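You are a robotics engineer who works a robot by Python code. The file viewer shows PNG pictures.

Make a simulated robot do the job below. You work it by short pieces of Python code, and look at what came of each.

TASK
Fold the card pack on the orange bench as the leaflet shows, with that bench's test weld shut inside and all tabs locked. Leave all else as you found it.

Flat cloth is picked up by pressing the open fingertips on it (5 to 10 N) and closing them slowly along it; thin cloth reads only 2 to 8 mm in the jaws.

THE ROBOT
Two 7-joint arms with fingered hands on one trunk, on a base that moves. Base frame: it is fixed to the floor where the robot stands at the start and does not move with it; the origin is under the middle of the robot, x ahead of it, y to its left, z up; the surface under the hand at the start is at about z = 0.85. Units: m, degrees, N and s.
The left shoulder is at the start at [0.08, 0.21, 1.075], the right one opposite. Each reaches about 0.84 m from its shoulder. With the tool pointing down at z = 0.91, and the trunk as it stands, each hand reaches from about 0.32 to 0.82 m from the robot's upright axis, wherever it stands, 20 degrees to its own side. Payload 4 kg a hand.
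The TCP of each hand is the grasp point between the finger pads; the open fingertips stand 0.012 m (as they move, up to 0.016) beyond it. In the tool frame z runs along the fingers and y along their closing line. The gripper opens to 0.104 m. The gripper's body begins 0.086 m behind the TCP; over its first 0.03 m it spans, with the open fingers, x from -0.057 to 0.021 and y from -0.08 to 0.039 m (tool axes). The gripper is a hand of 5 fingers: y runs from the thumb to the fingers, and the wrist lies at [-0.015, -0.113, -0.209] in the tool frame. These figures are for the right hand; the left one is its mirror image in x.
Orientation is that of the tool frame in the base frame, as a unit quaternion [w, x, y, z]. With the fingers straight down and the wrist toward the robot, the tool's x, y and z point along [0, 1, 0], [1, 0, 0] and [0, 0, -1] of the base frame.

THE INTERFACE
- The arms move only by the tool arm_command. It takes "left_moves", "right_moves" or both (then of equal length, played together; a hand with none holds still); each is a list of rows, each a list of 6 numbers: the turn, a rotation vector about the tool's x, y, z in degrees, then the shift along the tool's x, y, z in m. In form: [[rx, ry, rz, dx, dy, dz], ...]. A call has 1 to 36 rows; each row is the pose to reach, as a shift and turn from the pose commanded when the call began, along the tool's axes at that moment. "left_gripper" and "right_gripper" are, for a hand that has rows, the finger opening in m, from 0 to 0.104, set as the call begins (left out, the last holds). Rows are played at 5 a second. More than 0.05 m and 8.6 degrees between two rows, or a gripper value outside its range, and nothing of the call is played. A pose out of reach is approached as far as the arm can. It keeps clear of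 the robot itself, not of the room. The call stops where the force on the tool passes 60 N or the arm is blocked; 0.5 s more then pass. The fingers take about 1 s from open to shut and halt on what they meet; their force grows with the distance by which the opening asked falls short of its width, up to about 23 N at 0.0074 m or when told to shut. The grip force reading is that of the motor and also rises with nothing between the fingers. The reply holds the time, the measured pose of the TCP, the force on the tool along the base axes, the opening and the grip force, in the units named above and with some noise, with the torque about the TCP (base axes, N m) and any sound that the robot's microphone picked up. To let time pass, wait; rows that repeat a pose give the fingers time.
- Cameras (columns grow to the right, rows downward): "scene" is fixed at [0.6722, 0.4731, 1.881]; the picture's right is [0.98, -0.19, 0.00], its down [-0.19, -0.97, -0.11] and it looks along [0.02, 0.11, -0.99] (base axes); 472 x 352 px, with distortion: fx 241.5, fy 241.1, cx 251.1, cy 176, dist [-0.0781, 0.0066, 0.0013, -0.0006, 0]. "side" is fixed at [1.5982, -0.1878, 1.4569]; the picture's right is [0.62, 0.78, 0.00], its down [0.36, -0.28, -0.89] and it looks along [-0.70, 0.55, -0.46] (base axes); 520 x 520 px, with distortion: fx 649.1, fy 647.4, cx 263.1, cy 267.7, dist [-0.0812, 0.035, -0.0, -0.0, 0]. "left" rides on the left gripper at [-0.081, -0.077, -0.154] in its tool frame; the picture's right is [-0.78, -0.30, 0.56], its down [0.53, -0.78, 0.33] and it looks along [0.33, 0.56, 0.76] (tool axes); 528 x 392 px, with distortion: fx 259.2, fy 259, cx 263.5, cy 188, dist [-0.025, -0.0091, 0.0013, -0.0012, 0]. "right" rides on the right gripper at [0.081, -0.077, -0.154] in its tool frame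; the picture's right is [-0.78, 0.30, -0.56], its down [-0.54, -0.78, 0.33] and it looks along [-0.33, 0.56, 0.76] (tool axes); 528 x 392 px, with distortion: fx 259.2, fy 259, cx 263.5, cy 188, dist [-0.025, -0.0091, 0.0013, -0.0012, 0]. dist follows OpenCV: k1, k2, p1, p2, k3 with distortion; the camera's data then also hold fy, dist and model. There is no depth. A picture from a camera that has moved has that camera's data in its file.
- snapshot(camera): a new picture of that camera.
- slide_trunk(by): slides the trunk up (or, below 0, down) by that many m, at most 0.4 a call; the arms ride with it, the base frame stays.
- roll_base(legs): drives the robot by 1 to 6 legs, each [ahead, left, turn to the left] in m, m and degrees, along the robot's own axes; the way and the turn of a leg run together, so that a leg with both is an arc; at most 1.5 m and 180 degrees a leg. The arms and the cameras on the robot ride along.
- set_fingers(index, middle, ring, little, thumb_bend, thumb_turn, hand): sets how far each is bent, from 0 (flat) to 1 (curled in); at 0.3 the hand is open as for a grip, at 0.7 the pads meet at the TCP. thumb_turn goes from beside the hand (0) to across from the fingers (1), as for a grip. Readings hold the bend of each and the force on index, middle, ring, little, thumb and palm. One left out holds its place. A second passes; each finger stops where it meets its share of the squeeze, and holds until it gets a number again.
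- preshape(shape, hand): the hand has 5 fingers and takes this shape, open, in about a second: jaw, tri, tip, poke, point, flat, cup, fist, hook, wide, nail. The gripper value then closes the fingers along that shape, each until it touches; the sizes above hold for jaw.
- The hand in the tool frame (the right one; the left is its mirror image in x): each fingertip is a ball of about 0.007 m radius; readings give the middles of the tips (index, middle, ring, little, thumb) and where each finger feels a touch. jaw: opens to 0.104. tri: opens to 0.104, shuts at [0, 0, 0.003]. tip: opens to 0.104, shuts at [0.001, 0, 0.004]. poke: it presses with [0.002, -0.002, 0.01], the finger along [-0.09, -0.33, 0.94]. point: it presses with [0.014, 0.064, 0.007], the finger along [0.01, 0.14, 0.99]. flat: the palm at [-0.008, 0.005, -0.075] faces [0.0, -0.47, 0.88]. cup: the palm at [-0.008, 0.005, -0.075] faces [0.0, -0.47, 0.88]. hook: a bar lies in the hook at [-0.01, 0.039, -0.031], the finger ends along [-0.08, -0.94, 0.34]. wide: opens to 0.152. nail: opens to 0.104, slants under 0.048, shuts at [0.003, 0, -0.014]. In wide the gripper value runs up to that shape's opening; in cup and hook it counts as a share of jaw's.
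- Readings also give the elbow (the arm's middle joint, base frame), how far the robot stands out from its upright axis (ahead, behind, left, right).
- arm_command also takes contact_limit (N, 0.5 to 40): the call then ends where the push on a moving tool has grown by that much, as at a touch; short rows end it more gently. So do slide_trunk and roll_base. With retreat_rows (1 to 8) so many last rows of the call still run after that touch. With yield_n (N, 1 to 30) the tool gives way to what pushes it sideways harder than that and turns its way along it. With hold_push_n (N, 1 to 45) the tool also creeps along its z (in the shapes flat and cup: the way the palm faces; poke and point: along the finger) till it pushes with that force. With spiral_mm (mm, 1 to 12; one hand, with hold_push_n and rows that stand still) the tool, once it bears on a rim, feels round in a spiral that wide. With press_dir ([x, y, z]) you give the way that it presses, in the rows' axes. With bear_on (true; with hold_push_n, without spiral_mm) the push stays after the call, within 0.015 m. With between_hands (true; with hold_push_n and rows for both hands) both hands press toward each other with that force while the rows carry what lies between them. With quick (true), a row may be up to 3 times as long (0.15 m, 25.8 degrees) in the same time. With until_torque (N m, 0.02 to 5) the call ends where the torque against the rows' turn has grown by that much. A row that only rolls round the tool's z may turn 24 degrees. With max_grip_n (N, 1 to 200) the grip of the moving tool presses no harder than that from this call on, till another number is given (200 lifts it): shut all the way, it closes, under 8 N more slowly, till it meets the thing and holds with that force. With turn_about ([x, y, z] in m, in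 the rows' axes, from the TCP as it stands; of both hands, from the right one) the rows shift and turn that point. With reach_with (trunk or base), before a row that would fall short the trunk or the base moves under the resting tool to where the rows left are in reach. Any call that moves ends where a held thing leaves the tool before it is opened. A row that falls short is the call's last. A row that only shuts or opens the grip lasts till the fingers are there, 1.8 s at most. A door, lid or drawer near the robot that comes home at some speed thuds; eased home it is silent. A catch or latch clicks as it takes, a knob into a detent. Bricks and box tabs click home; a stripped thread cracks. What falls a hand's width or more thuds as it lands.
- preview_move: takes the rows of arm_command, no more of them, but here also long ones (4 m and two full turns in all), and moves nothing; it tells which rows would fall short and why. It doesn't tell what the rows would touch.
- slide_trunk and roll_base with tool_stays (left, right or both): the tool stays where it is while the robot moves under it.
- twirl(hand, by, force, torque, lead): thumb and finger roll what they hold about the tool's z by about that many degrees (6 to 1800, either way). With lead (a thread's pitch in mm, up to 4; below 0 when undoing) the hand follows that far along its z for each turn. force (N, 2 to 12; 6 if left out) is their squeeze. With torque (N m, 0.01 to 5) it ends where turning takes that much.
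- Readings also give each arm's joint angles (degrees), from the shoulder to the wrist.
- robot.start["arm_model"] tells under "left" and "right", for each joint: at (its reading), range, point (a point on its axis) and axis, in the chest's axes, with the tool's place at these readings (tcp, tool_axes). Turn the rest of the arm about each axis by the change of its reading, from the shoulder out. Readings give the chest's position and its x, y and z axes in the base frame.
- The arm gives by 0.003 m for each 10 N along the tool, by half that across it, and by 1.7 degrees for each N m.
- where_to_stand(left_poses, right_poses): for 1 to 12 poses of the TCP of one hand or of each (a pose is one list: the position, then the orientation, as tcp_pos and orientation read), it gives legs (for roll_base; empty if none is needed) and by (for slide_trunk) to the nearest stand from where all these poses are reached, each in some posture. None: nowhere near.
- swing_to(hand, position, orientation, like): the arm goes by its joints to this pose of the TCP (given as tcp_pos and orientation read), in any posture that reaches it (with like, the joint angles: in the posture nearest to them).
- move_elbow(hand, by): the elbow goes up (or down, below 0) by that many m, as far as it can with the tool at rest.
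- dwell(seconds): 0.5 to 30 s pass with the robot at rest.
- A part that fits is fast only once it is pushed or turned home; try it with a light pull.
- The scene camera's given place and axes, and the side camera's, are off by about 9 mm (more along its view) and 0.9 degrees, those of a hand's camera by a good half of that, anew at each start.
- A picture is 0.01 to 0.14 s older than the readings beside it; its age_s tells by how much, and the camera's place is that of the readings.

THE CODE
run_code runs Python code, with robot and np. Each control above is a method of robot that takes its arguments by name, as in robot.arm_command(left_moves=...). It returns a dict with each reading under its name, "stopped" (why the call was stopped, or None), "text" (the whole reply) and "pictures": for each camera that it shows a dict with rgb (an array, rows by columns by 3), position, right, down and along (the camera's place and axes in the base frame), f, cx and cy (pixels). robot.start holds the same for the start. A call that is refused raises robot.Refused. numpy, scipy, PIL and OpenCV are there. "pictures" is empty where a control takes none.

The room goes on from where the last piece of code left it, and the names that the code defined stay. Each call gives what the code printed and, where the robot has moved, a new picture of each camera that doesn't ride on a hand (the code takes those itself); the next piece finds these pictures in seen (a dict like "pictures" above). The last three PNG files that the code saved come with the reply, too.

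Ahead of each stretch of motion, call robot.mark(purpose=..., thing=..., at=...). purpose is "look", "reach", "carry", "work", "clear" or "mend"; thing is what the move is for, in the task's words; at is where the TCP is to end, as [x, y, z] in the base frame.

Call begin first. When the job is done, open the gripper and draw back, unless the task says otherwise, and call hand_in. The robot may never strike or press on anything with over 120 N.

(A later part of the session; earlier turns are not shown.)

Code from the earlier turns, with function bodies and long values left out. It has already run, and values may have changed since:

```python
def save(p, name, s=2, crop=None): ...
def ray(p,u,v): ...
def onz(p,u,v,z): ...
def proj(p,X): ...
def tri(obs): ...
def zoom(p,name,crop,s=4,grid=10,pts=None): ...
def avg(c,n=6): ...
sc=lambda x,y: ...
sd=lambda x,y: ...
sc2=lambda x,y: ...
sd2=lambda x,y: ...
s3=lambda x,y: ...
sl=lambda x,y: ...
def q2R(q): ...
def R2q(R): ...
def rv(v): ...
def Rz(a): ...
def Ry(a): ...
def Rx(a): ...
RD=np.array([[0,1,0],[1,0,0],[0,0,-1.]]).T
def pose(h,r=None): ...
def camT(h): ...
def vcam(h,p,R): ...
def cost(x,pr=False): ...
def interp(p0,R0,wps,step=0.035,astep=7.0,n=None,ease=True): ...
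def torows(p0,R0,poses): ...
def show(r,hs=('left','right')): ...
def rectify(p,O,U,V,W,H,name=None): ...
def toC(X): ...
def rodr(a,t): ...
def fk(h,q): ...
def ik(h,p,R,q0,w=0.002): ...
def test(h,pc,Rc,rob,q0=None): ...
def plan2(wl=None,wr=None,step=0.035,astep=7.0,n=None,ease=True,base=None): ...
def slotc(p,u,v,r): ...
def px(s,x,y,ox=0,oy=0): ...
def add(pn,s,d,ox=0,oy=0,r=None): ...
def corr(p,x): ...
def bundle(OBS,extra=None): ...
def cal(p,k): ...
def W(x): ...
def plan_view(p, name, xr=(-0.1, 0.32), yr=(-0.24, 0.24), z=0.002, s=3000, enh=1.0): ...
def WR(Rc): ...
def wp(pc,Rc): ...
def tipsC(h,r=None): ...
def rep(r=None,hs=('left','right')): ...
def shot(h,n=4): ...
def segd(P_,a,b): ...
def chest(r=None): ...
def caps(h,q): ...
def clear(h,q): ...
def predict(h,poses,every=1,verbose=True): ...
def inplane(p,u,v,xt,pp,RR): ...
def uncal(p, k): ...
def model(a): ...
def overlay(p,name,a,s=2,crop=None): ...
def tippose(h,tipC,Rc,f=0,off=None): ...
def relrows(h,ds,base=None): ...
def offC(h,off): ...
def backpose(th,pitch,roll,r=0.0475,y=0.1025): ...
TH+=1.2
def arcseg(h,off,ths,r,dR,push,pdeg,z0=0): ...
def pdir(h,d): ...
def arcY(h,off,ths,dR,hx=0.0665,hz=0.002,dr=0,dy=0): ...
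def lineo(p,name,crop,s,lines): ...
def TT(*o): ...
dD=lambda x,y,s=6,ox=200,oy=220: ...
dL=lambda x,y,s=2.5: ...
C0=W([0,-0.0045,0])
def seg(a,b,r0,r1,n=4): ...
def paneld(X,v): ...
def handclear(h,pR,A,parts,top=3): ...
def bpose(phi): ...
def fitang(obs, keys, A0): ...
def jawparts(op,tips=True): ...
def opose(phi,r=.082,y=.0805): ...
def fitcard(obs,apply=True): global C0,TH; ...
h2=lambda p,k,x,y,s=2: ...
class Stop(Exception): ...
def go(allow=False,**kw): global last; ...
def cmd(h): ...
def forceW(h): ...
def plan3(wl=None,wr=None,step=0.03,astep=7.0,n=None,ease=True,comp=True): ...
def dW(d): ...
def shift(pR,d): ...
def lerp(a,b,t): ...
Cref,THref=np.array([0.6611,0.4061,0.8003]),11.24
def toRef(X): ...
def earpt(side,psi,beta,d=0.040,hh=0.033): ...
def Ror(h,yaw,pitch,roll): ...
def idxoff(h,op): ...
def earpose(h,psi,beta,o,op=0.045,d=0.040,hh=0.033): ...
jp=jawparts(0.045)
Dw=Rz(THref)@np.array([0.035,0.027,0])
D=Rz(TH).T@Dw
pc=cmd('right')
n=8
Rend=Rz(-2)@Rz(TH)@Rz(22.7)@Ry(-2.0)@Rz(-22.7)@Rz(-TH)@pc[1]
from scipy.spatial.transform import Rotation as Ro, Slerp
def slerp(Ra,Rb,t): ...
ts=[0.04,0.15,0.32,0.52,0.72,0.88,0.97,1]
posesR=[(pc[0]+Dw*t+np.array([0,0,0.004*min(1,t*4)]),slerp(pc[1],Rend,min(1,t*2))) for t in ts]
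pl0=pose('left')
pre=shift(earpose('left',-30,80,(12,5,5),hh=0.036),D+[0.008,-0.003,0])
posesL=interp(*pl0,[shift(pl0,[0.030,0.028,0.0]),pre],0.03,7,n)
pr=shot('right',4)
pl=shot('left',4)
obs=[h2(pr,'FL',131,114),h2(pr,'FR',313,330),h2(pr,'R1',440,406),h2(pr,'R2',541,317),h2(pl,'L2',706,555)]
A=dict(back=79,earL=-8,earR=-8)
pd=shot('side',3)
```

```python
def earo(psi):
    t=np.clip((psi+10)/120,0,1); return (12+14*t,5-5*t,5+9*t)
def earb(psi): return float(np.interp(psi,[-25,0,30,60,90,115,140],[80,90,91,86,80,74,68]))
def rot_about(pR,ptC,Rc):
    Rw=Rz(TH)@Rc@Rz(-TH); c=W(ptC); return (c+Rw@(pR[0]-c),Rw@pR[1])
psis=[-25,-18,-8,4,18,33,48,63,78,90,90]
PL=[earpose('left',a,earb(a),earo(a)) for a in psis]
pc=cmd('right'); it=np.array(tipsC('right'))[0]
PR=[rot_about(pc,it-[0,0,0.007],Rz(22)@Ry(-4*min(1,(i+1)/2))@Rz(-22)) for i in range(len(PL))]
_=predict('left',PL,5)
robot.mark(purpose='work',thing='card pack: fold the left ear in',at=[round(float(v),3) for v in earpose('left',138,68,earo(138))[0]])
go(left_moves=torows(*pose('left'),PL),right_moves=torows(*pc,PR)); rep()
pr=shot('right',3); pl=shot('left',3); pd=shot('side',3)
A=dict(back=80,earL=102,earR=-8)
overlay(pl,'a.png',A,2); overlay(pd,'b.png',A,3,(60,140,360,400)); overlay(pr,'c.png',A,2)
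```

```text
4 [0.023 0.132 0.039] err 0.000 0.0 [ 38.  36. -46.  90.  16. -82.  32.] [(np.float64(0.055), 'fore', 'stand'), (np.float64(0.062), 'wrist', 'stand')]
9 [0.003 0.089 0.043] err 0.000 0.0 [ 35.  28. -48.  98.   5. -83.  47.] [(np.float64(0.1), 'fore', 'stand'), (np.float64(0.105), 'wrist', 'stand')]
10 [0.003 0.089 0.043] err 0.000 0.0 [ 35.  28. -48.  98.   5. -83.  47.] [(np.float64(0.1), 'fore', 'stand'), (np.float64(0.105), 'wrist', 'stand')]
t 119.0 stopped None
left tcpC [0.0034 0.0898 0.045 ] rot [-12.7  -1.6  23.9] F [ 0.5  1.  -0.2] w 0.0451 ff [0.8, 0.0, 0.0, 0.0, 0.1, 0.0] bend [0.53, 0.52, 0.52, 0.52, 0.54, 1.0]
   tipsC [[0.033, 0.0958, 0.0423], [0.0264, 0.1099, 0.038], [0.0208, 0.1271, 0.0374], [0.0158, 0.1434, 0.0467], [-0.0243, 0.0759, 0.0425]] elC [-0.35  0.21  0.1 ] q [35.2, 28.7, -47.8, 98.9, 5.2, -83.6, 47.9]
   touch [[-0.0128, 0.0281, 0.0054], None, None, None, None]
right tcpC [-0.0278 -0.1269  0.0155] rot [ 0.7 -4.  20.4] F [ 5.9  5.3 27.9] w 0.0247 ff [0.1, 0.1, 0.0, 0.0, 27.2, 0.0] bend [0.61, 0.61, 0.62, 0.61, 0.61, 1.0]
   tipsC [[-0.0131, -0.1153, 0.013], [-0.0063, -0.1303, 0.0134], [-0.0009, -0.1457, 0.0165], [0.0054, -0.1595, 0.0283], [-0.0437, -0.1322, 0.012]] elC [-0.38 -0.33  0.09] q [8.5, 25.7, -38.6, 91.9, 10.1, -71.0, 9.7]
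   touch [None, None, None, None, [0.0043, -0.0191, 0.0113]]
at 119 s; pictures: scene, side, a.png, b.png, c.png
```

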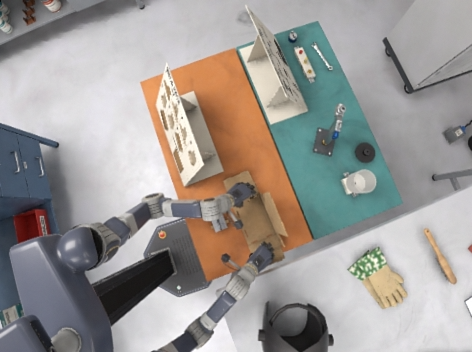

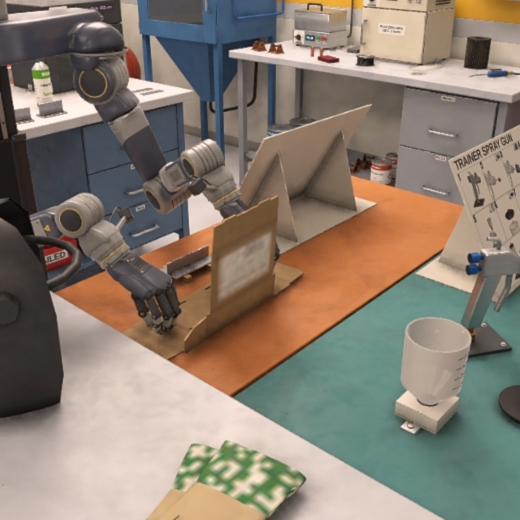

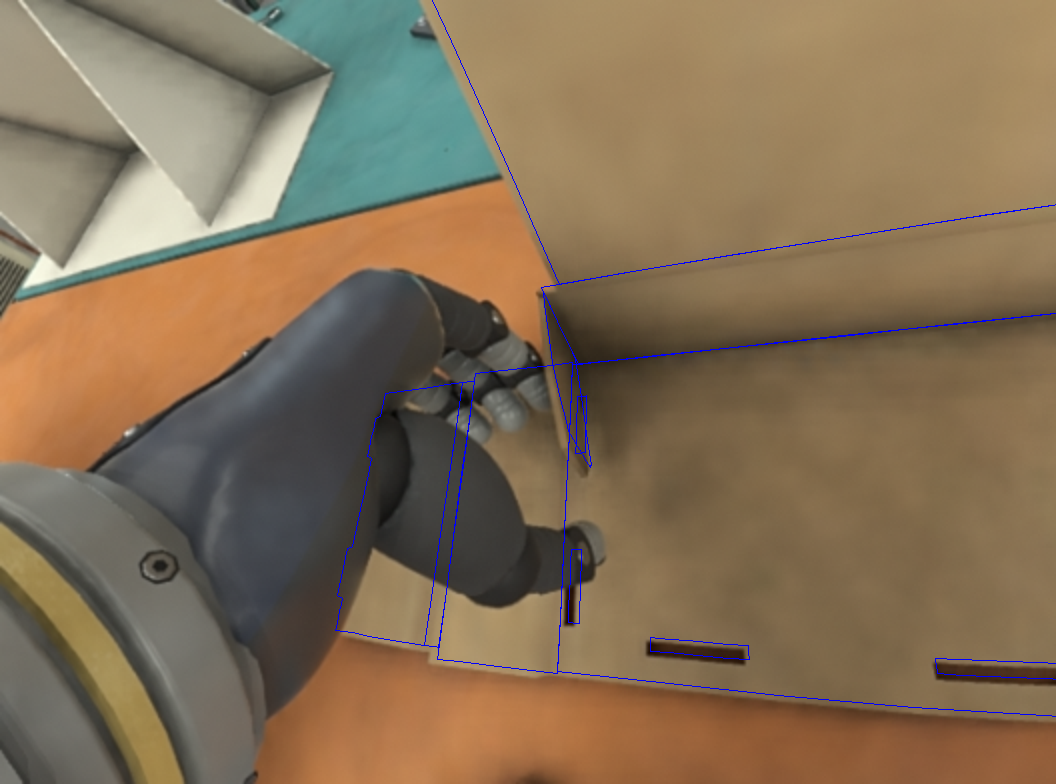

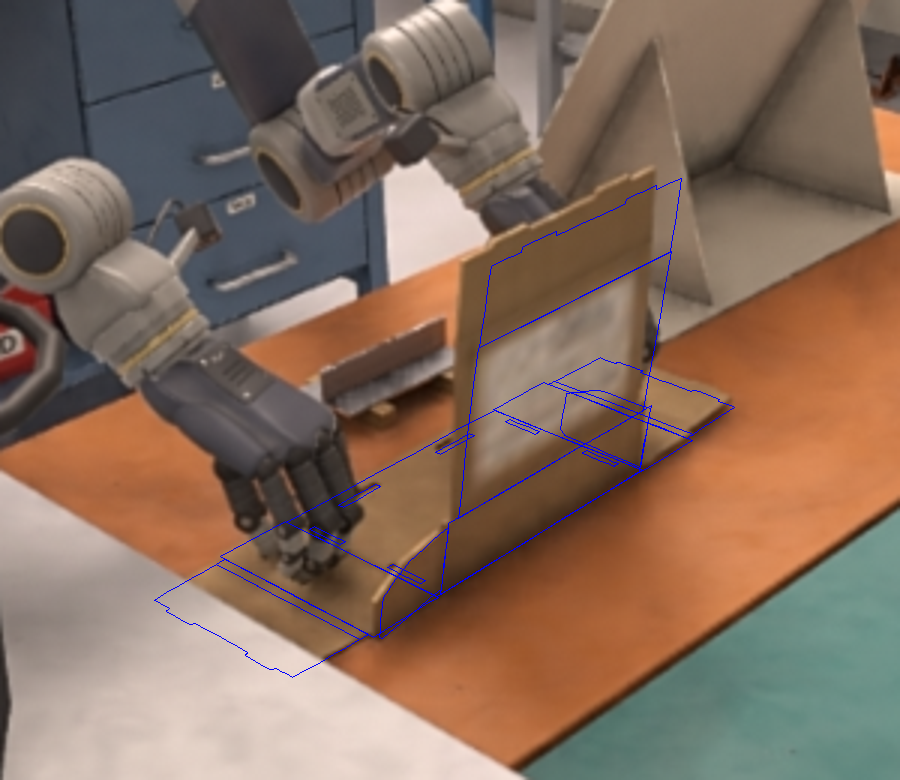

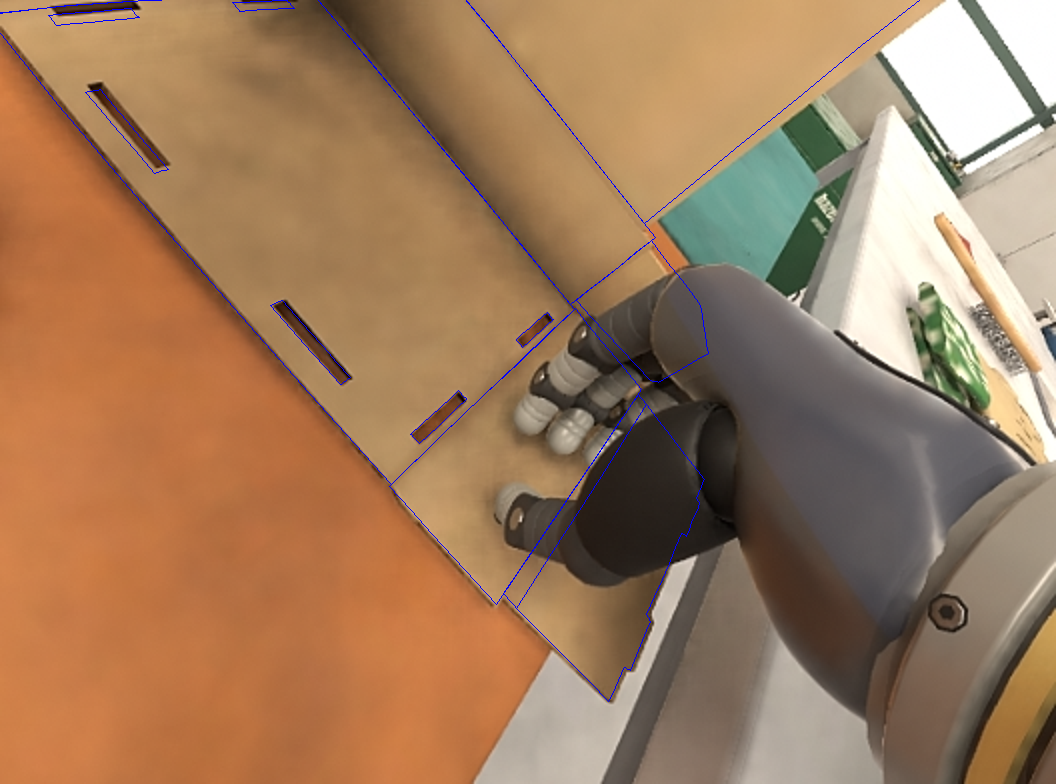

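```python
psis=[100,112,124,134,141,141,141]
PL=[earpose('left',a,float(np.interp(a,[90,141],[82,70])),earo(a),hh=0.031) for a in psis]
go(left_moves=torows(*pose('left'),PL)); rep(hs=('left',))
pl=shot('left',3); overlay(pl,'a.png',dict(back=74,earL=145,earR=-8),2)
pd=shot('side',2); overlay(pd,'b.png',dict(back=74,earL=145,earR=-8),3,(60,140,360,400))
```

```text
t 121.0 stopped None
left tcpC [0.0237 0.0565 0.0411] rot [-13.7  -3.3  25.6] F [-0.4  0.2  0.3] w 0.0447 ff [0.5, 0.0, 0.0, 0.0, 0.1, 0.1] bend [0.52, 0.52, 0.52, 0.52, 0.54, 1.0]
   tipsC [[0.0538, 0.0638, 0.0382], [0.0462, 0.0773, 0.0345], [0.0401, 0.0942, 0.0336], [0.0343, 0.1104, 0.0425], [-0.0035, 0.0417, 0.038]] elC [-0.34  0.2   0.1 ] q [28.3, 31.1, -47.6, 94.1, 2.1, -81.5, 56.0]
   touch [[-0.0088, 0.0324, 0.0122], None, None, None, None]
at 121 s; pictures: scene, side, a.png, b.png
```

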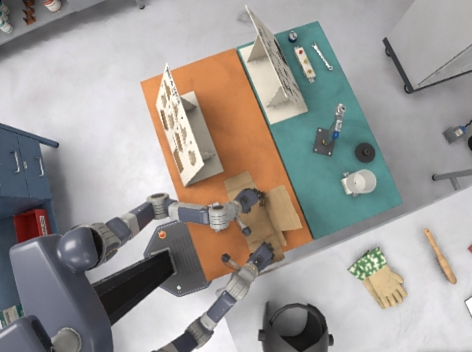

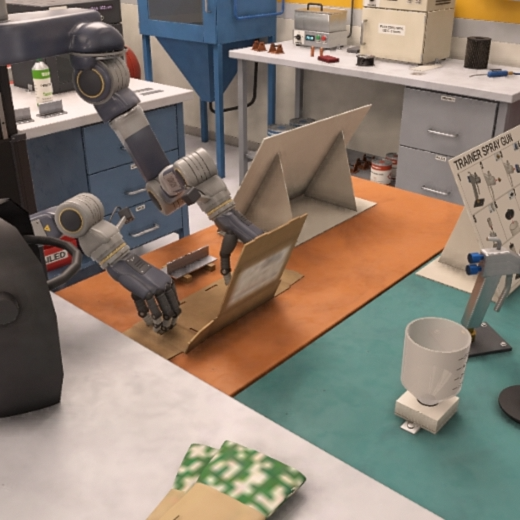

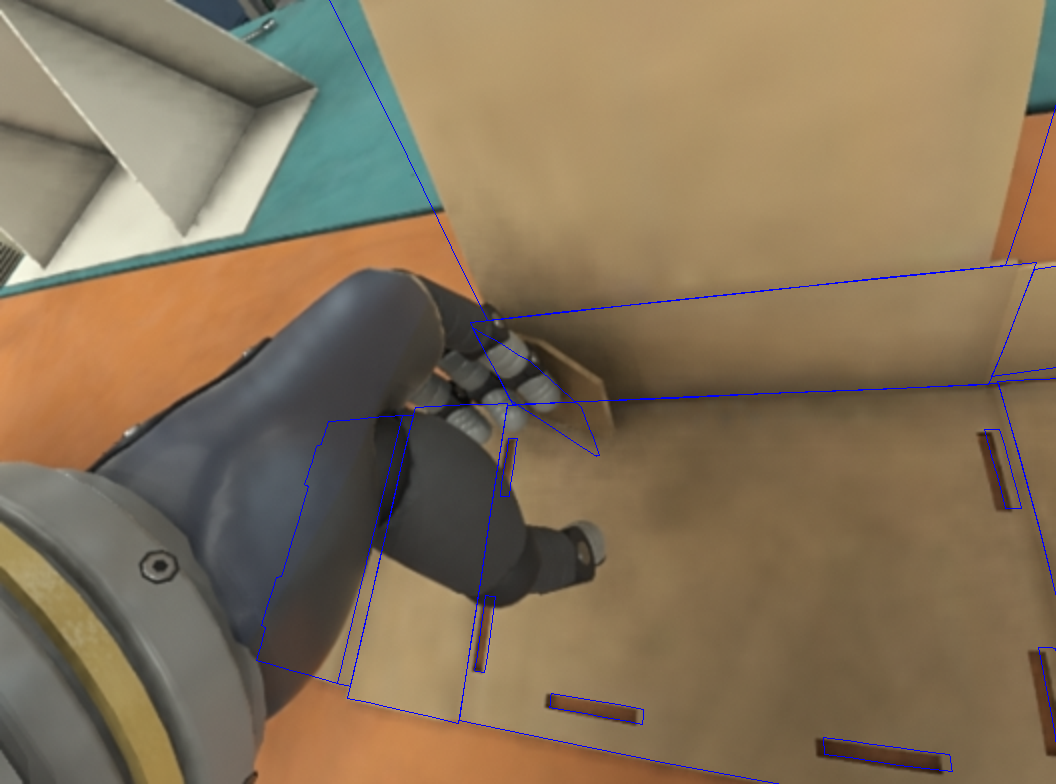

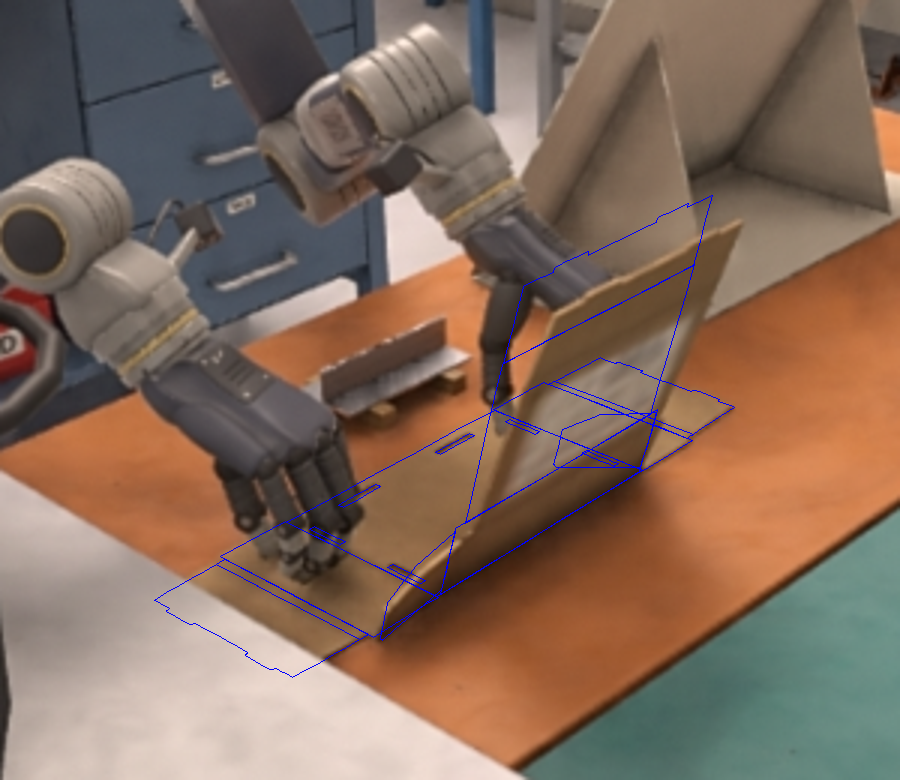

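```python
import io, contextlib
from scipy.optimize import least_squares
def fitA(obs,keys,A0):
    # obs: (pic,panel,vertex,x,y) in raw pixels
    def res(v):
        A=dict(A0); A.update(dict(zip(keys,v))); M=model(A); r=[]
        for p,pan,i,x,y in obs:
            u=np.ravel(proj(p,W(M[pan][i]))); r+= [u[0]-x,u[1]-y]
        return r
    s=least_squares(res,[A0.get(k,0) for k in keys]); A=dict(A0); A.update({k:round(float(v),1) for k,v in zip(keys,s.x)})
    print(A,np.round(s.fun,1)); return A
A=fitA([(pd,'flap',1,60+551/3-.5,140+316/3-.5),(pd,'flap',10,60+741/3-.5,140+223/3-.5),(pl,'earL',3,601/2-.5,381/2-.5),(pl,'earL',4,613/2-.5,428/2-.5)],['back','earL'],dict(back=67,earL=148,earR=-8))
overlay(pl,'a.png',A,5,(200,120,360,260))
```

```text
{'back': 68.0, 'earL': 154.8, 'earR': -8} [ 1.5 -1.7  0.6 -2.1 -1.2 -2.4  0.4  1.7]
at 121 s; pictures: a.png
```

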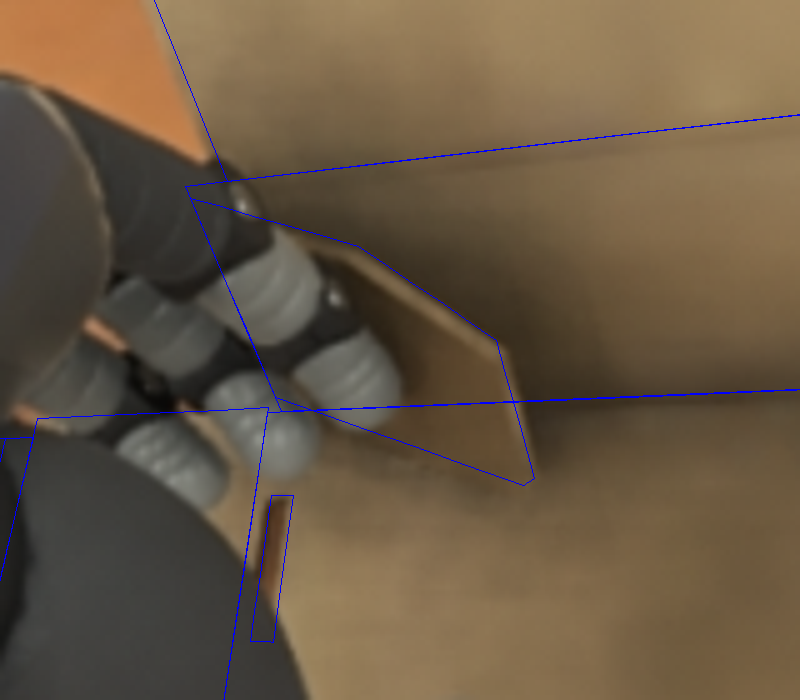

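```python
psis=[134,122,108,94,80,66,56]
PL=[earpose('left',a,float(np.interp(a,[80,141],[79,70])),earo(max(a,95)),hh=0.032) for a in psis]
go(left_moves=torows(*pose('left'),PL)); rep()
pl=shot('left',3); pr=shot('right',3); pd=shot('side',2)
A=dict(back=78,earL=90,earR=-8)
overlay(pl,'a.png',A,2); overlay(pd,'b.png',A,3,(60,140,360,400)); overlay(pr,'c.png',A,2)
```

```text
t 122.8 stopped None
left tcpC [0.0083 0.1114 0.0396] rot [-12.9  -1.9  24.2] F [-0.7  0.8 -0.4] w 0.045 ff [0.0, 0.0, 0.0, 0.1, 0.1, 0.1] bend [0.52, 0.52, 0.52, 0.52, 0.54, 1.0]
   tipsC [[0.0385, 0.118, 0.0361], [0.0312, 0.1316, 0.0327], [0.0255, 0.1487, 0.032], [0.0204, 0.165, 0.0412], [-0.0192, 0.0973, 0.037]] elC [-0.36  0.21  0.09] q [38.3, 28.5, -47.3, 97.8, 6.7, -81.5, 45.2]
right tcpC [-0.0274 -0.1268  0.0153] rot [ 0.8 -4.1 20.4] F [ 8.2  5.  25.6] w 0.0263 ff [0.0, 0.0, 0.0, 0.0, 26.3, 0.1] bend [0.61, 0.61, 0.62, 0.61, 0.6, 1.0]
   tipsC [[-0.0126, -0.1153, 0.0128], [-0.0059, -0.1303, 0.0133], [-0.0005, -0.1457, 0.0163], [0.0057, -0.1596, 0.0281], [-0.0451, -0.133, 0.0115]] elC [-0.38 -0.33  0.08] q [8.5, 25.8, -38.6, 91.9, 10.1, -71.1, 9.7]
   touch [None, None, None, None, [0.0041, -0.0198, 0.0109]]
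at 123 s; pictures: scene, side, a.png, b.png, c.png
```

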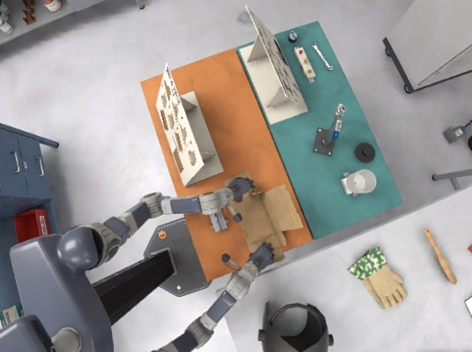

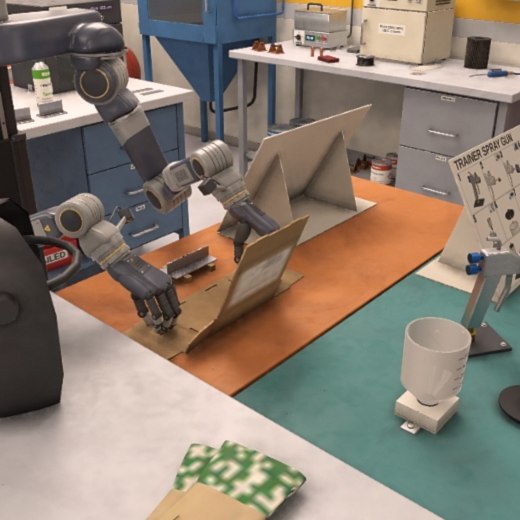

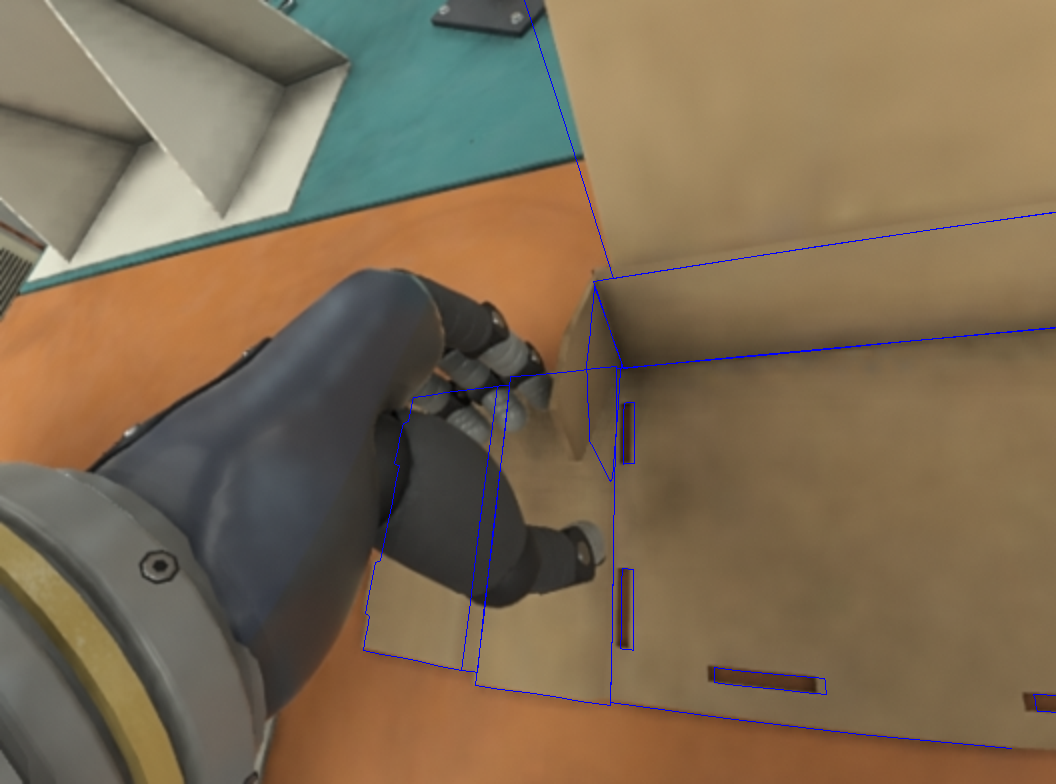

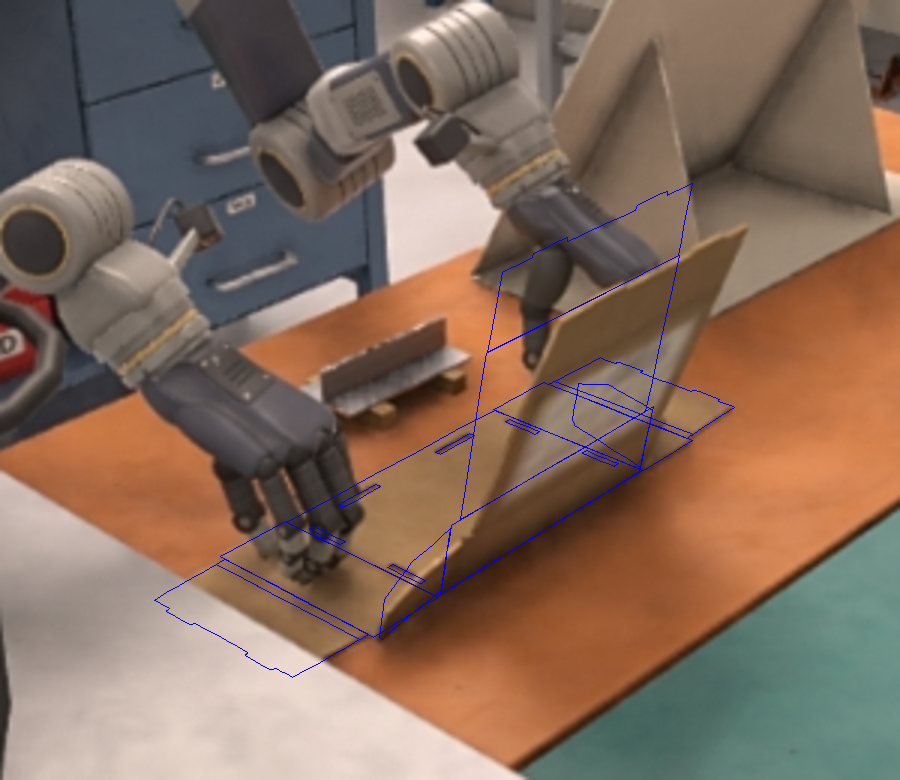

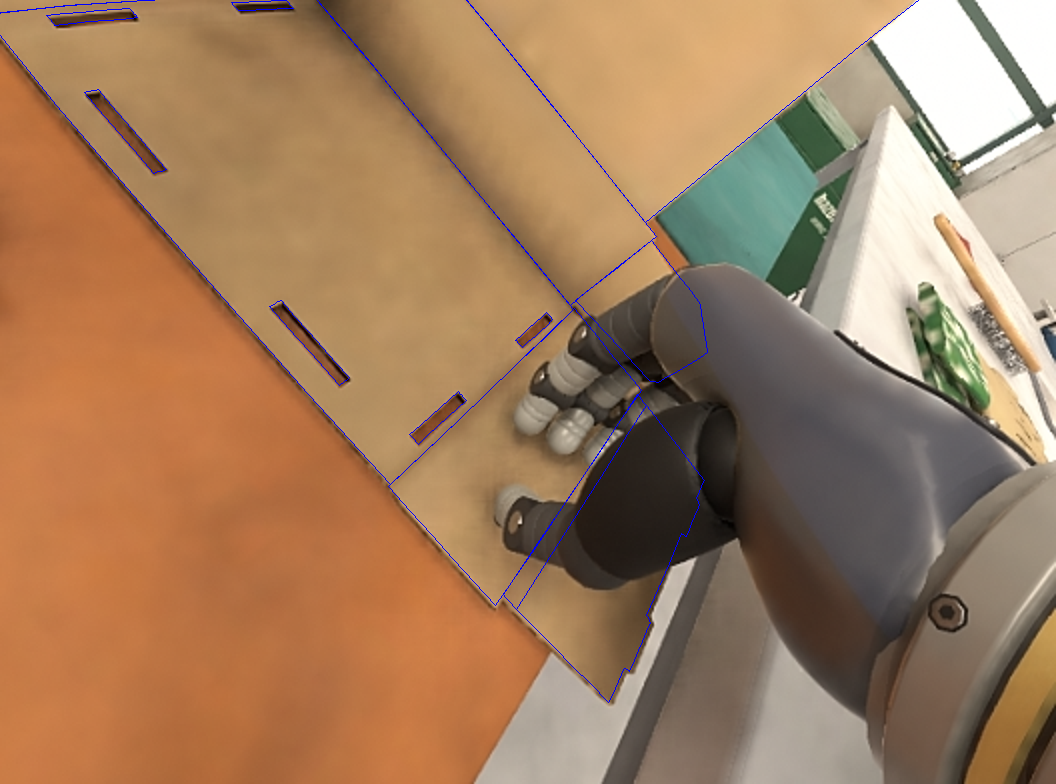

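```python
A=fitA([(pd,'flap',1,60+558/3-.5,140+321/3-.5),(pd,'flap',10,60+746/3-.5,140+228/3-.5),(pl,'earL',4,578/2-.5,458/2-.5)],['back','earL'],dict(back=67,earL=72,earR=-8))
overlay(pl,'a.png',A,6,(220,110,360,260))
pl2=shot('left',4); zoom(pl2,'b.png',(220,110,360,260),6,grid=20)
overlay(pd,'c.png',A,6,(150,250,310,370))
```

```text
{'back': 66.6, 'earL': 80.6, 'earR': -8} [ 1.7 -1.2  1.3 -1.9 -0.1  0.7]
at 123 s; pictures: a.png, b.png, c.png
```

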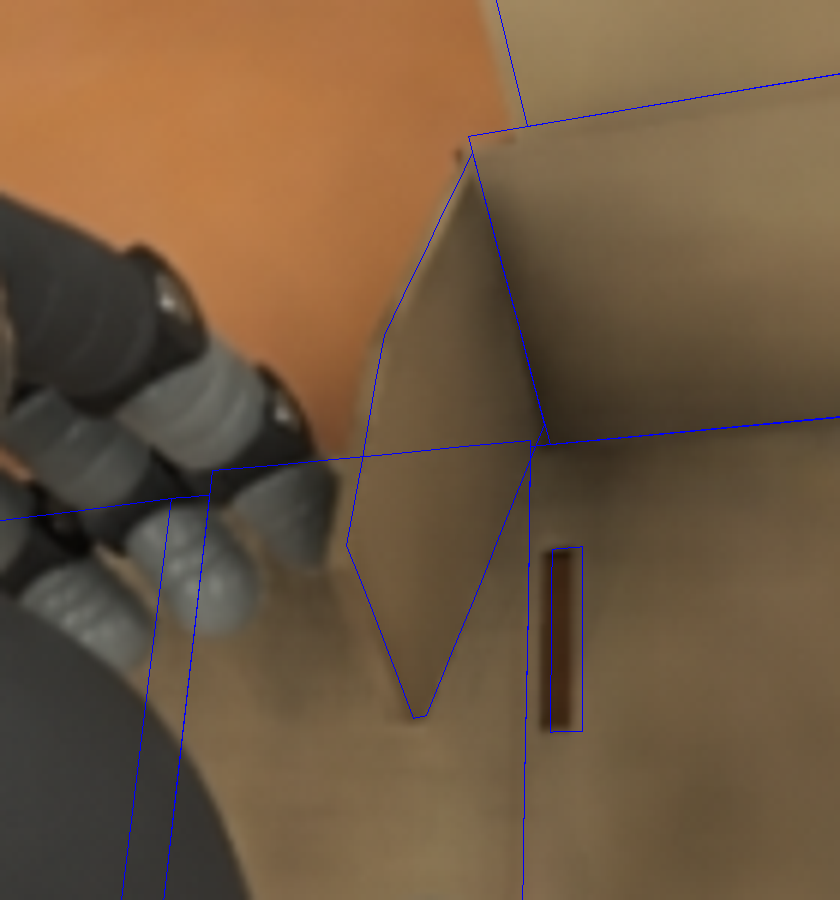

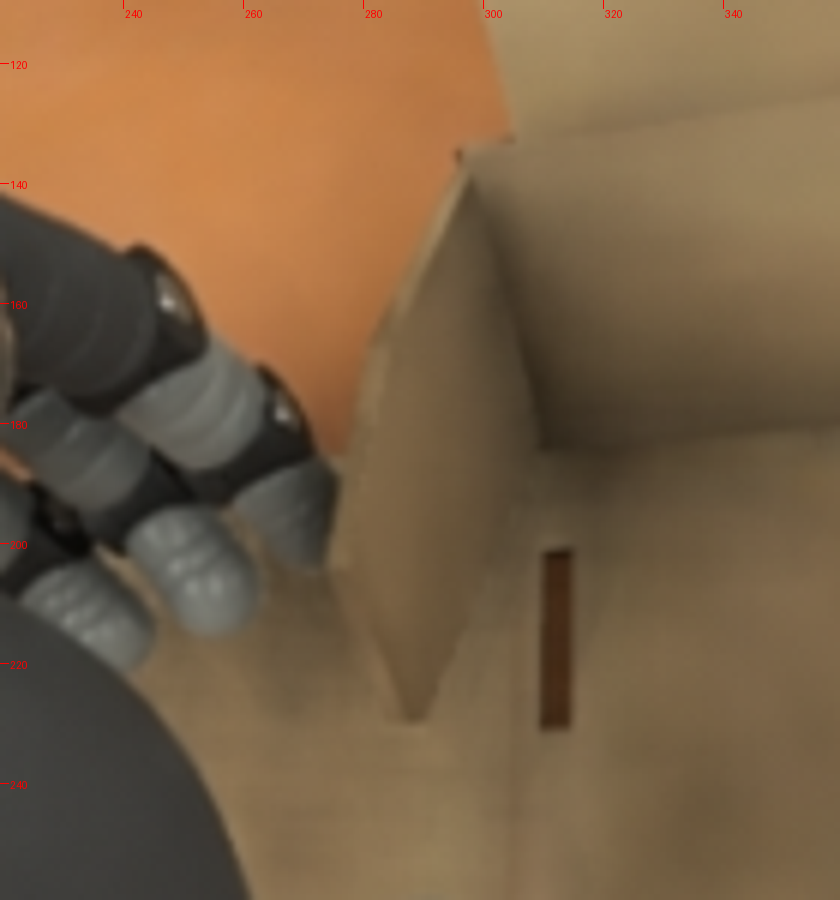

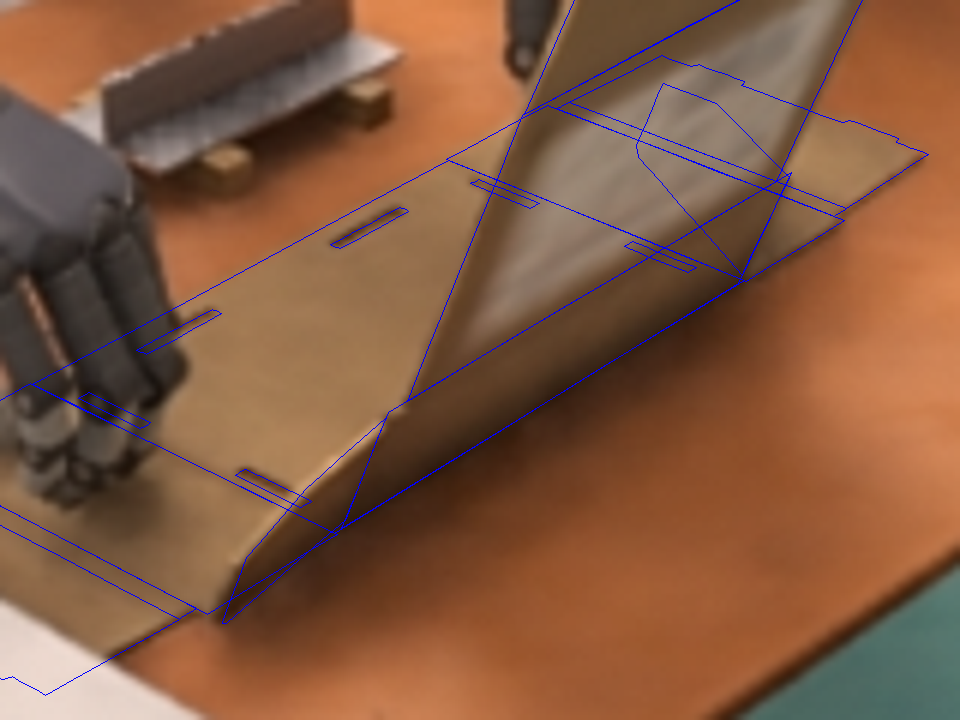

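```python
AS=dict(back=66.6,earL=80,earR=-6)
def hpts(h,pR,parts):
    s=np.array([1,1,1]) if h=='left' else np.array([-1,1,1])
    out=[]
    for k,v in parts.items():
        for c,r in v: out.append((k,pR[0]+pR[1]@(c*s),r))
    return out
def hand2(pL,opL,pR,opR,top=2):
    a=hpts('left',pL,jawparts(opL)); b=hpts('right',pR,jawparts(opR))
    d=sorted([(round(float(np.linalg.norm(x[1]-y[1])-x[2]-y[2]),3),x[0],y[0]) for x in a for y in b])
    out=[]
    for e in d:
        if all((e[1],e[2])!=(o[1],o[2]) for o in out): out.append(e)
        if len(out)==top: break
    return out
RL=Rz(-60)@Ry(-1)@RD
holdL=wp([-0.025,0.045,0.0145],RL)
p0=pose('left')
wl=[wp([0.0,0.112,0.062],Ror('left',18,-2,11)),wp([-0.02,0.085,0.078],Ror('left',-15,-1,5)),wp([-0.025,0.05,0.045],Ror('left',-52,-1,0)),wp([-0.025,0.045,0.024],RL)]
PL=interp(*p0,wl,0.02,7.5,None); print(len(PL))
print([handclear('left',q,AS,jawparts(0.04),top=1)[0] for q in PL])
print([hand2(q,0.04,pose('right'),0.023,1)[0] for q in PL[::2]])
_=predict('left',PL+[holdL],3)
for a in (0,60,100,141):
    q=earpose('right',a,earb(a),earo(a)); print(a,hand2(holdL,0.03,q,0.045))
_=predict('right',[earpose('right',a,earb(a),earo(a)) for a in (-30,0,30,60,90,115,141)],1)
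```

```text
13
[(0.005, 'idx_tip', 'earL'), (-0.001, 'idx_tip', 'earL'), (-0.001, 'idx_tip', 'earL'), (0.004, 'mid_tip', 'earL'), (0.008, 'mid_tip', 'earL'), (0.012, 'ring_tip', 'earL'), (0.012, 'ring_tip', 'earL'), (0.012, 'little_tip', 'earL'), (0.015, 'little_tip', 'earL'), (0.025, 'little_tip', 'earL'), (0.034, 'th', 'base'), (0.02, 'idx_tip', 'base'), (0.011, 'idx_tip', 'base')]
[(0.114, 'cam', 'cam'), (0.104, 'cam', 'cam'), (0.099, 'cam', 'cam'), (0.099, 'cam', 'cam'), (0.099, 'cam', 'cam'), (0.103, 'cam', 'cam'), (0.094, 'idx_up', 'idx_up')]
2 [-0.006  0.104  0.066] err 0.000 0.0 [ 42.  30. -49. 103.  15. -82.  29.] [(np.float64(0.076), 'wrist', 'stand'), (np.float64(0.083), 'hand', 'stand')]
5 [-0.019  0.087  0.077] err 0.000 0.0 [ 45.  34. -50. 102.  30. -83.  10.] [(np.float64(0.069), 'wrist', 'stand'), (np.float64(0.075), 'fore', 'stand')]
8 [-0.023  0.066  0.061] err 0.000 0.0 [ 45.  36. -52.  97.  43. -80. -12.] [(np.float64(0.057), 'wrist', 'stand'), (np.float64(0.058), 'fore', 'stand')]
11 [-0.025  0.047  0.034] err 0.000 0.0 [ 43.  39. -54.  88.  55. -79. -35.] [(np.float64(0.041), 'fore', 'stand'), (np.float64(0.056), 'wrist', 'stand')]
13 [-0.025  0.045  0.014] err 0.000 0.0 [ 43.  38. -55.  84.  57. -77. -41.] [(np.float64(0.037), 'fore', 'stand'), (np.float64(0.059), 'wrist', 'stand')]
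0 [(0.095, 'palm', 'cam'), (0.102, 'idx_up', 'cam')]
60 [(0.083, 'palm', 'cam'), (0.091, 'idx_up', 'th')]
100 [(0.058, 'idx_up', 'th'), (0.067, 'palm', 'cam')]
141 [(0.032, 'idx_up', 'th'), (0.041, 'mid_up', 'th')]
0 [ 0.062 -0.13   0.036] err 0.000 0.0 [ -6.  47. -30.  65.   5. -80.  43.] [(np.float64(0.044), 'elbow', 'white'), (np.float64(0.063), 'fore', 'white')]
1 [ 0.036 -0.135  0.04 ] err 0.000 0.0 [ -4.  43. -31.  73.   3. -83.  45.] [(np.float64(0.033), 'elbow', 'white'), (np.float64(0.052), 'fore', 'white')]
2 [ 0.016 -0.128  0.038] err 0.000 0.0 [ -4.  38. -31.  80.  -1. -85.  50.] [(np.float64(0.029), 'elbow', 'white'), (np.float64(0.048), 'fore', 'white')]
3 [ 0.004 -0.111  0.04 ] err 0.000 0.0 [ -6.  36. -32.  82.  -4. -85.  57.] [(np.float64(0.03), 'elbow', 'white'), (np.float64(0.048), 'fore', 'white')]
4 [ 0.003 -0.089  0.043] err 0.000 0.0 [-10.  36. -32.  82.  -8. -86.  65.] [(np.float64(0.03), 'elbow', 'white'), (np.float64(0.049), 'fore', 'white')]
5 [ 0.011 -0.071  0.045] err 0.000 0.0 [-13.  38. -32.  78.  -9. -85.  70.] [(np.float64(0.03), 'elbow', 'white'), (np.float64(0.049), 'fore', 'white')]
6 [ 0.026 -0.057  0.043] err 0.000 0.0 [-15.  42. -32.  73.  -9. -83.  71.] [(np.float64(0.033), 'elbow', 'white'), (np.float64(0.052), 'fore', 'white')]
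at 123 s; pictures: none, as the robot has not moved
```

```python
wl=[wp([0.004,0.118,0.066],Ror('left',16,-2,10)),wp([-0.02,0.092,0.082],Ror('left',-15,-1,5)),wp([-0.025,0.05,0.05],Ror('left',-52,-1,0)),wp([-0.025,0.045,0.028],RL)]
PL=interp(*p0,wl,0.02,7.5,None)+[wp([-0.025,0.045,z],RL) for z in (0.019,0.014,0.010,0.007,0.007,0.007,0.007)]
print([handclear('left',q,AS,jawparts(0.04),top=1)[0][0] for q in PL])
pc=cmd('right'); n=len(PL)
PR=[pc]*(n-3)+[shift(pc,[0,0,z]) for z in (0.012,0.026,0.040)]
robot.mark(purpose='reach',thing='card pack: hold the base down',at=[round(float(v),3) for v in holdL[0]])
go(left_moves=torows(*p0,PL),right_moves=torows(*pc,PR),left_gripper=0.028); rep()
pl=shot('left',3); pr=shot('right',3)
overlay(pl,'a.png',AS,2); overlay(pr,'b.png',AS,2)
```

```text
[0.007, 0.007, 0.001, 0.007, 0.009, 0.016, 0.013, 0.015, 0.016, 0.025, 0.038, 0.024, 0.015, 0.006, 0.001, -0.003, -0.006, -0.006, -0.006, -0.006]
t 128.0 stopped None
left tcpC [-0.0249  0.045   0.0143] rot [ -0.1  -0.7 -60. ] F [-2.  -0.3 16.6] w 0.0281 ff [0.0, 0.0, 0.0, 0.1, 16.7, 0.0] bend [0.59, 0.59, 0.59, 0.59, 0.6, 1.0]
   tipsC [[-0.0198, 0.0234, 0.0103], [-0.0044, 0.0327, 0.0118], [0.0107, 0.0397, 0.0136], [0.0238, 0.0465, 0.0277], [-0.0353, 0.0635, 0.0113]] elC [-0.33  0.25  0.12] q [43.0, 38.5, -55.2, 85.0, 56.2, -77.3, -40.3]
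   touch [None, None, None, None, [-0.0033, -0.0249, 0.0117]]
right tcpC [-0.03   -0.1285  0.0384] rot [ 0.4 -3.4 20.4] F [-0.2  0.4 -0.1] w 0.0221 ff [0.0, 0.0, 0.0, 0.0, 0.0, 0.0] bend [0.61, 0.61, 0.62, 0.61, 0.61, 1.0]
   tipsC [[-0.0153, -0.117, 0.0356], [-0.0086, -0.132, 0.0362], [-0.0031, -0.1473, 0.0393], [0.0033, -0.1611, 0.0512], [-0.0471, -0.136, 0.0334]] elC [-0.36 -0.33  0.09] q [7.8, 28.4, -37.7, 94.3, 11.2, -76.5, 10.3]
at 128 s; pictures: scene, side, a.png, b.png
```

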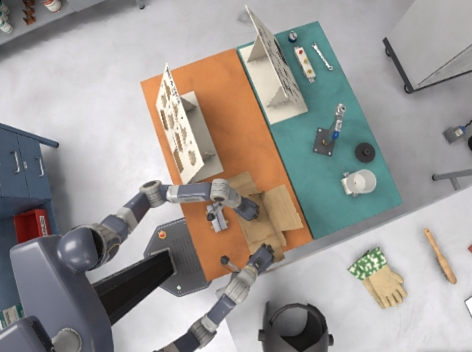

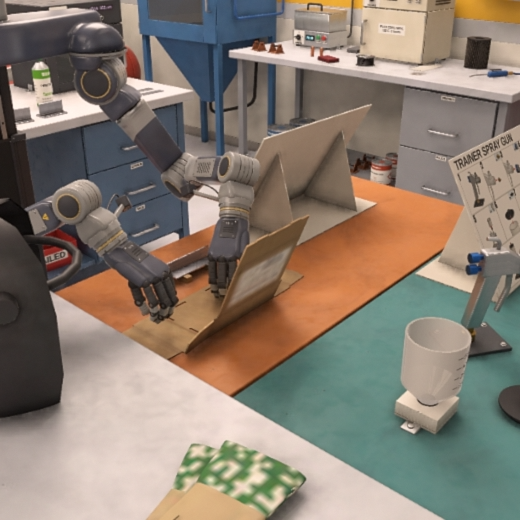

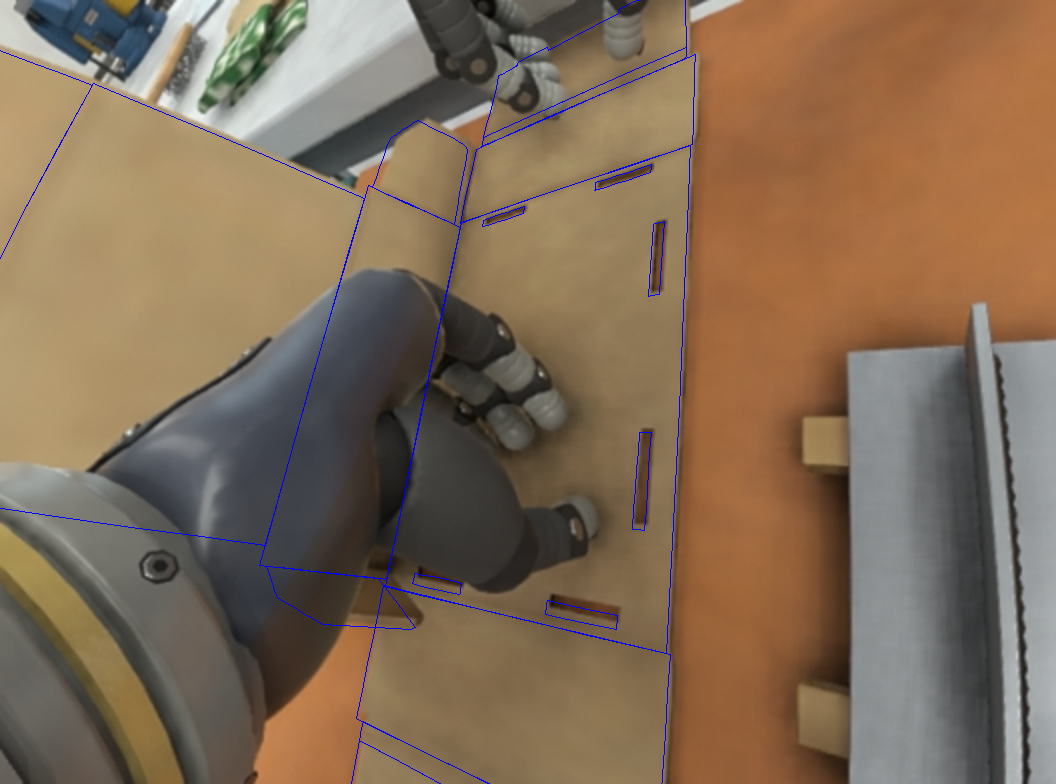

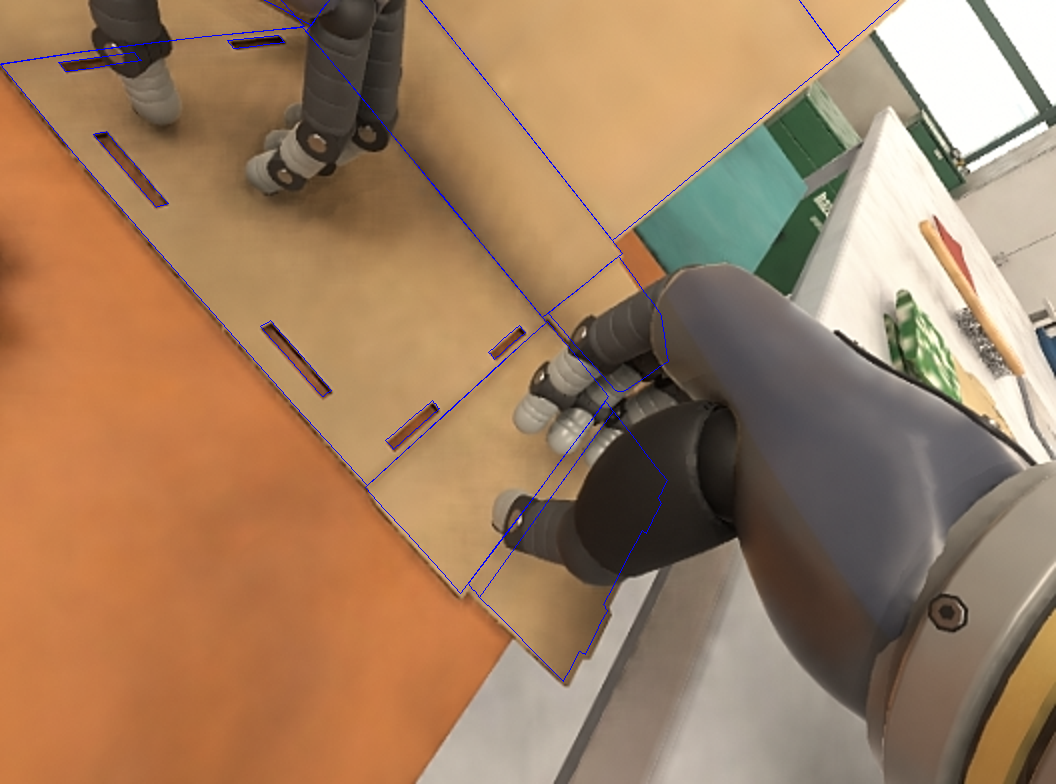

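```python
def cmd(h):
    p,R=pose(h); F=forceW(h); Ft=R.T@F
    if np.linalg.norm(F)<3.5: return p,R
    return p-R@(Ft*np.array([.00015,.00015,.00042])),R
pre=earpose('right',-32,66.6,(12,5,5),hh=0.036)
p0=pose('right'); print(np.round(toC(pre[0]),3))
wr=[wp([-0.005,-0.13,0.064],Ror('right',-8,0,2)),wp([0.045,-0.132,0.074],Ror('right',8,4,5)),shift(pre,[0.004,0,0.025]),pre]
PR=interp(*p0,wr,0.022,7,None)+[pre]
print([handclear('right',q,AS,jawparts(0.045),top=1)[0] for q in PR])
pc=cmd('left'); th=np.array(tipsC('left'))[4]
PL=[shift(rot_about(pc,th-[0,0,0.008],Rz(-60)@Ry(1.2*min(1,(i+1)/4))@Rz(60)),[0,0,-0.003*min(1,(i+1)/4)]) for i in range(len(PR))]
robot.mark(purpose='reach',thing='card pack: the right ear',at=[round(float(v),3) for v in pre[0]])
go(left_moves=torows(*pc,PL),right_moves=torows(*p0,PR),right_gripper=0.045); rep()
pl=shot('left',3); pr=shot('right',3)
overlay(pl,'a.png',AS,2); overlay(pr,'b.png',AS,2)
```

```text
[ 0.07  -0.129  0.032]
[(0.031, 'th', 'wR'), (0.045, 'mid_tip', 'wR'), (0.045, 'idx_up', 'earR'), (0.028, 'idx_tip', 'earR'), (0.015, 'idx_tip', 'earR'), (0.004, 'idx_tip', 'earR'), (0.003, 'mid_tip', 'earR'), (0.003, 'ring_tip', 'earR'), (0.003, 'ring_tip', 'earR')]
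t 130.1 stopped None
left tcpC [-0.0231  0.0439  0.015 ] rot [  0.1   0.1 -59.7] F [-4.8  0.7 24.2] w 0.0291 ff [8.4, 0.0, 0.0, 0.0, 15.6, 0.0] bend [0.6, 0.59, 0.59, 0.59, 0.59, 1.0]
   tipsC [[-0.0181, 0.0242, 0.0108], [-0.0025, 0.0317, 0.0122], [0.0125, 0.0388, 0.0139], [0.0257, 0.0456, 0.028], [-0.0336, 0.0625, 0.0122]] elC [-0.33  0.25  0.12] q [42.3, 39.0, -55.2, 84.4, 56.0, -77.5, -39.6]
   touch [[-0.0102, 0.0205, 0.0117], None, None, None, [-0.0043, -0.0255, 0.0115]]
right tcpC [ 0.0671 -0.1291  0.0325] rot [  5.4   4.8 -11.5] F [-0.7  0.7  0.6] w 0.0437 ff [0.0, 0.1, 0.1, 0.0, 0.0, 0.0] bend [0.53, 0.53, 0.53, 0.53, 0.53, 1.0]
   tipsC [[0.0956, -0.1277, 0.0259], [0.0936, -0.1453, 0.0252], [0.0912, -0.1611, 0.0273], [0.0903, -0.1783, 0.0377], [0.0375, -0.1231, 0.0319]] elC [-0.28 -0.29  0.15] q [-6.7, 48.1, -28.7, 62.4, 4.4, -78.6, 42.2]
at 130 s; pictures: scene, side, a.png, b.png
```

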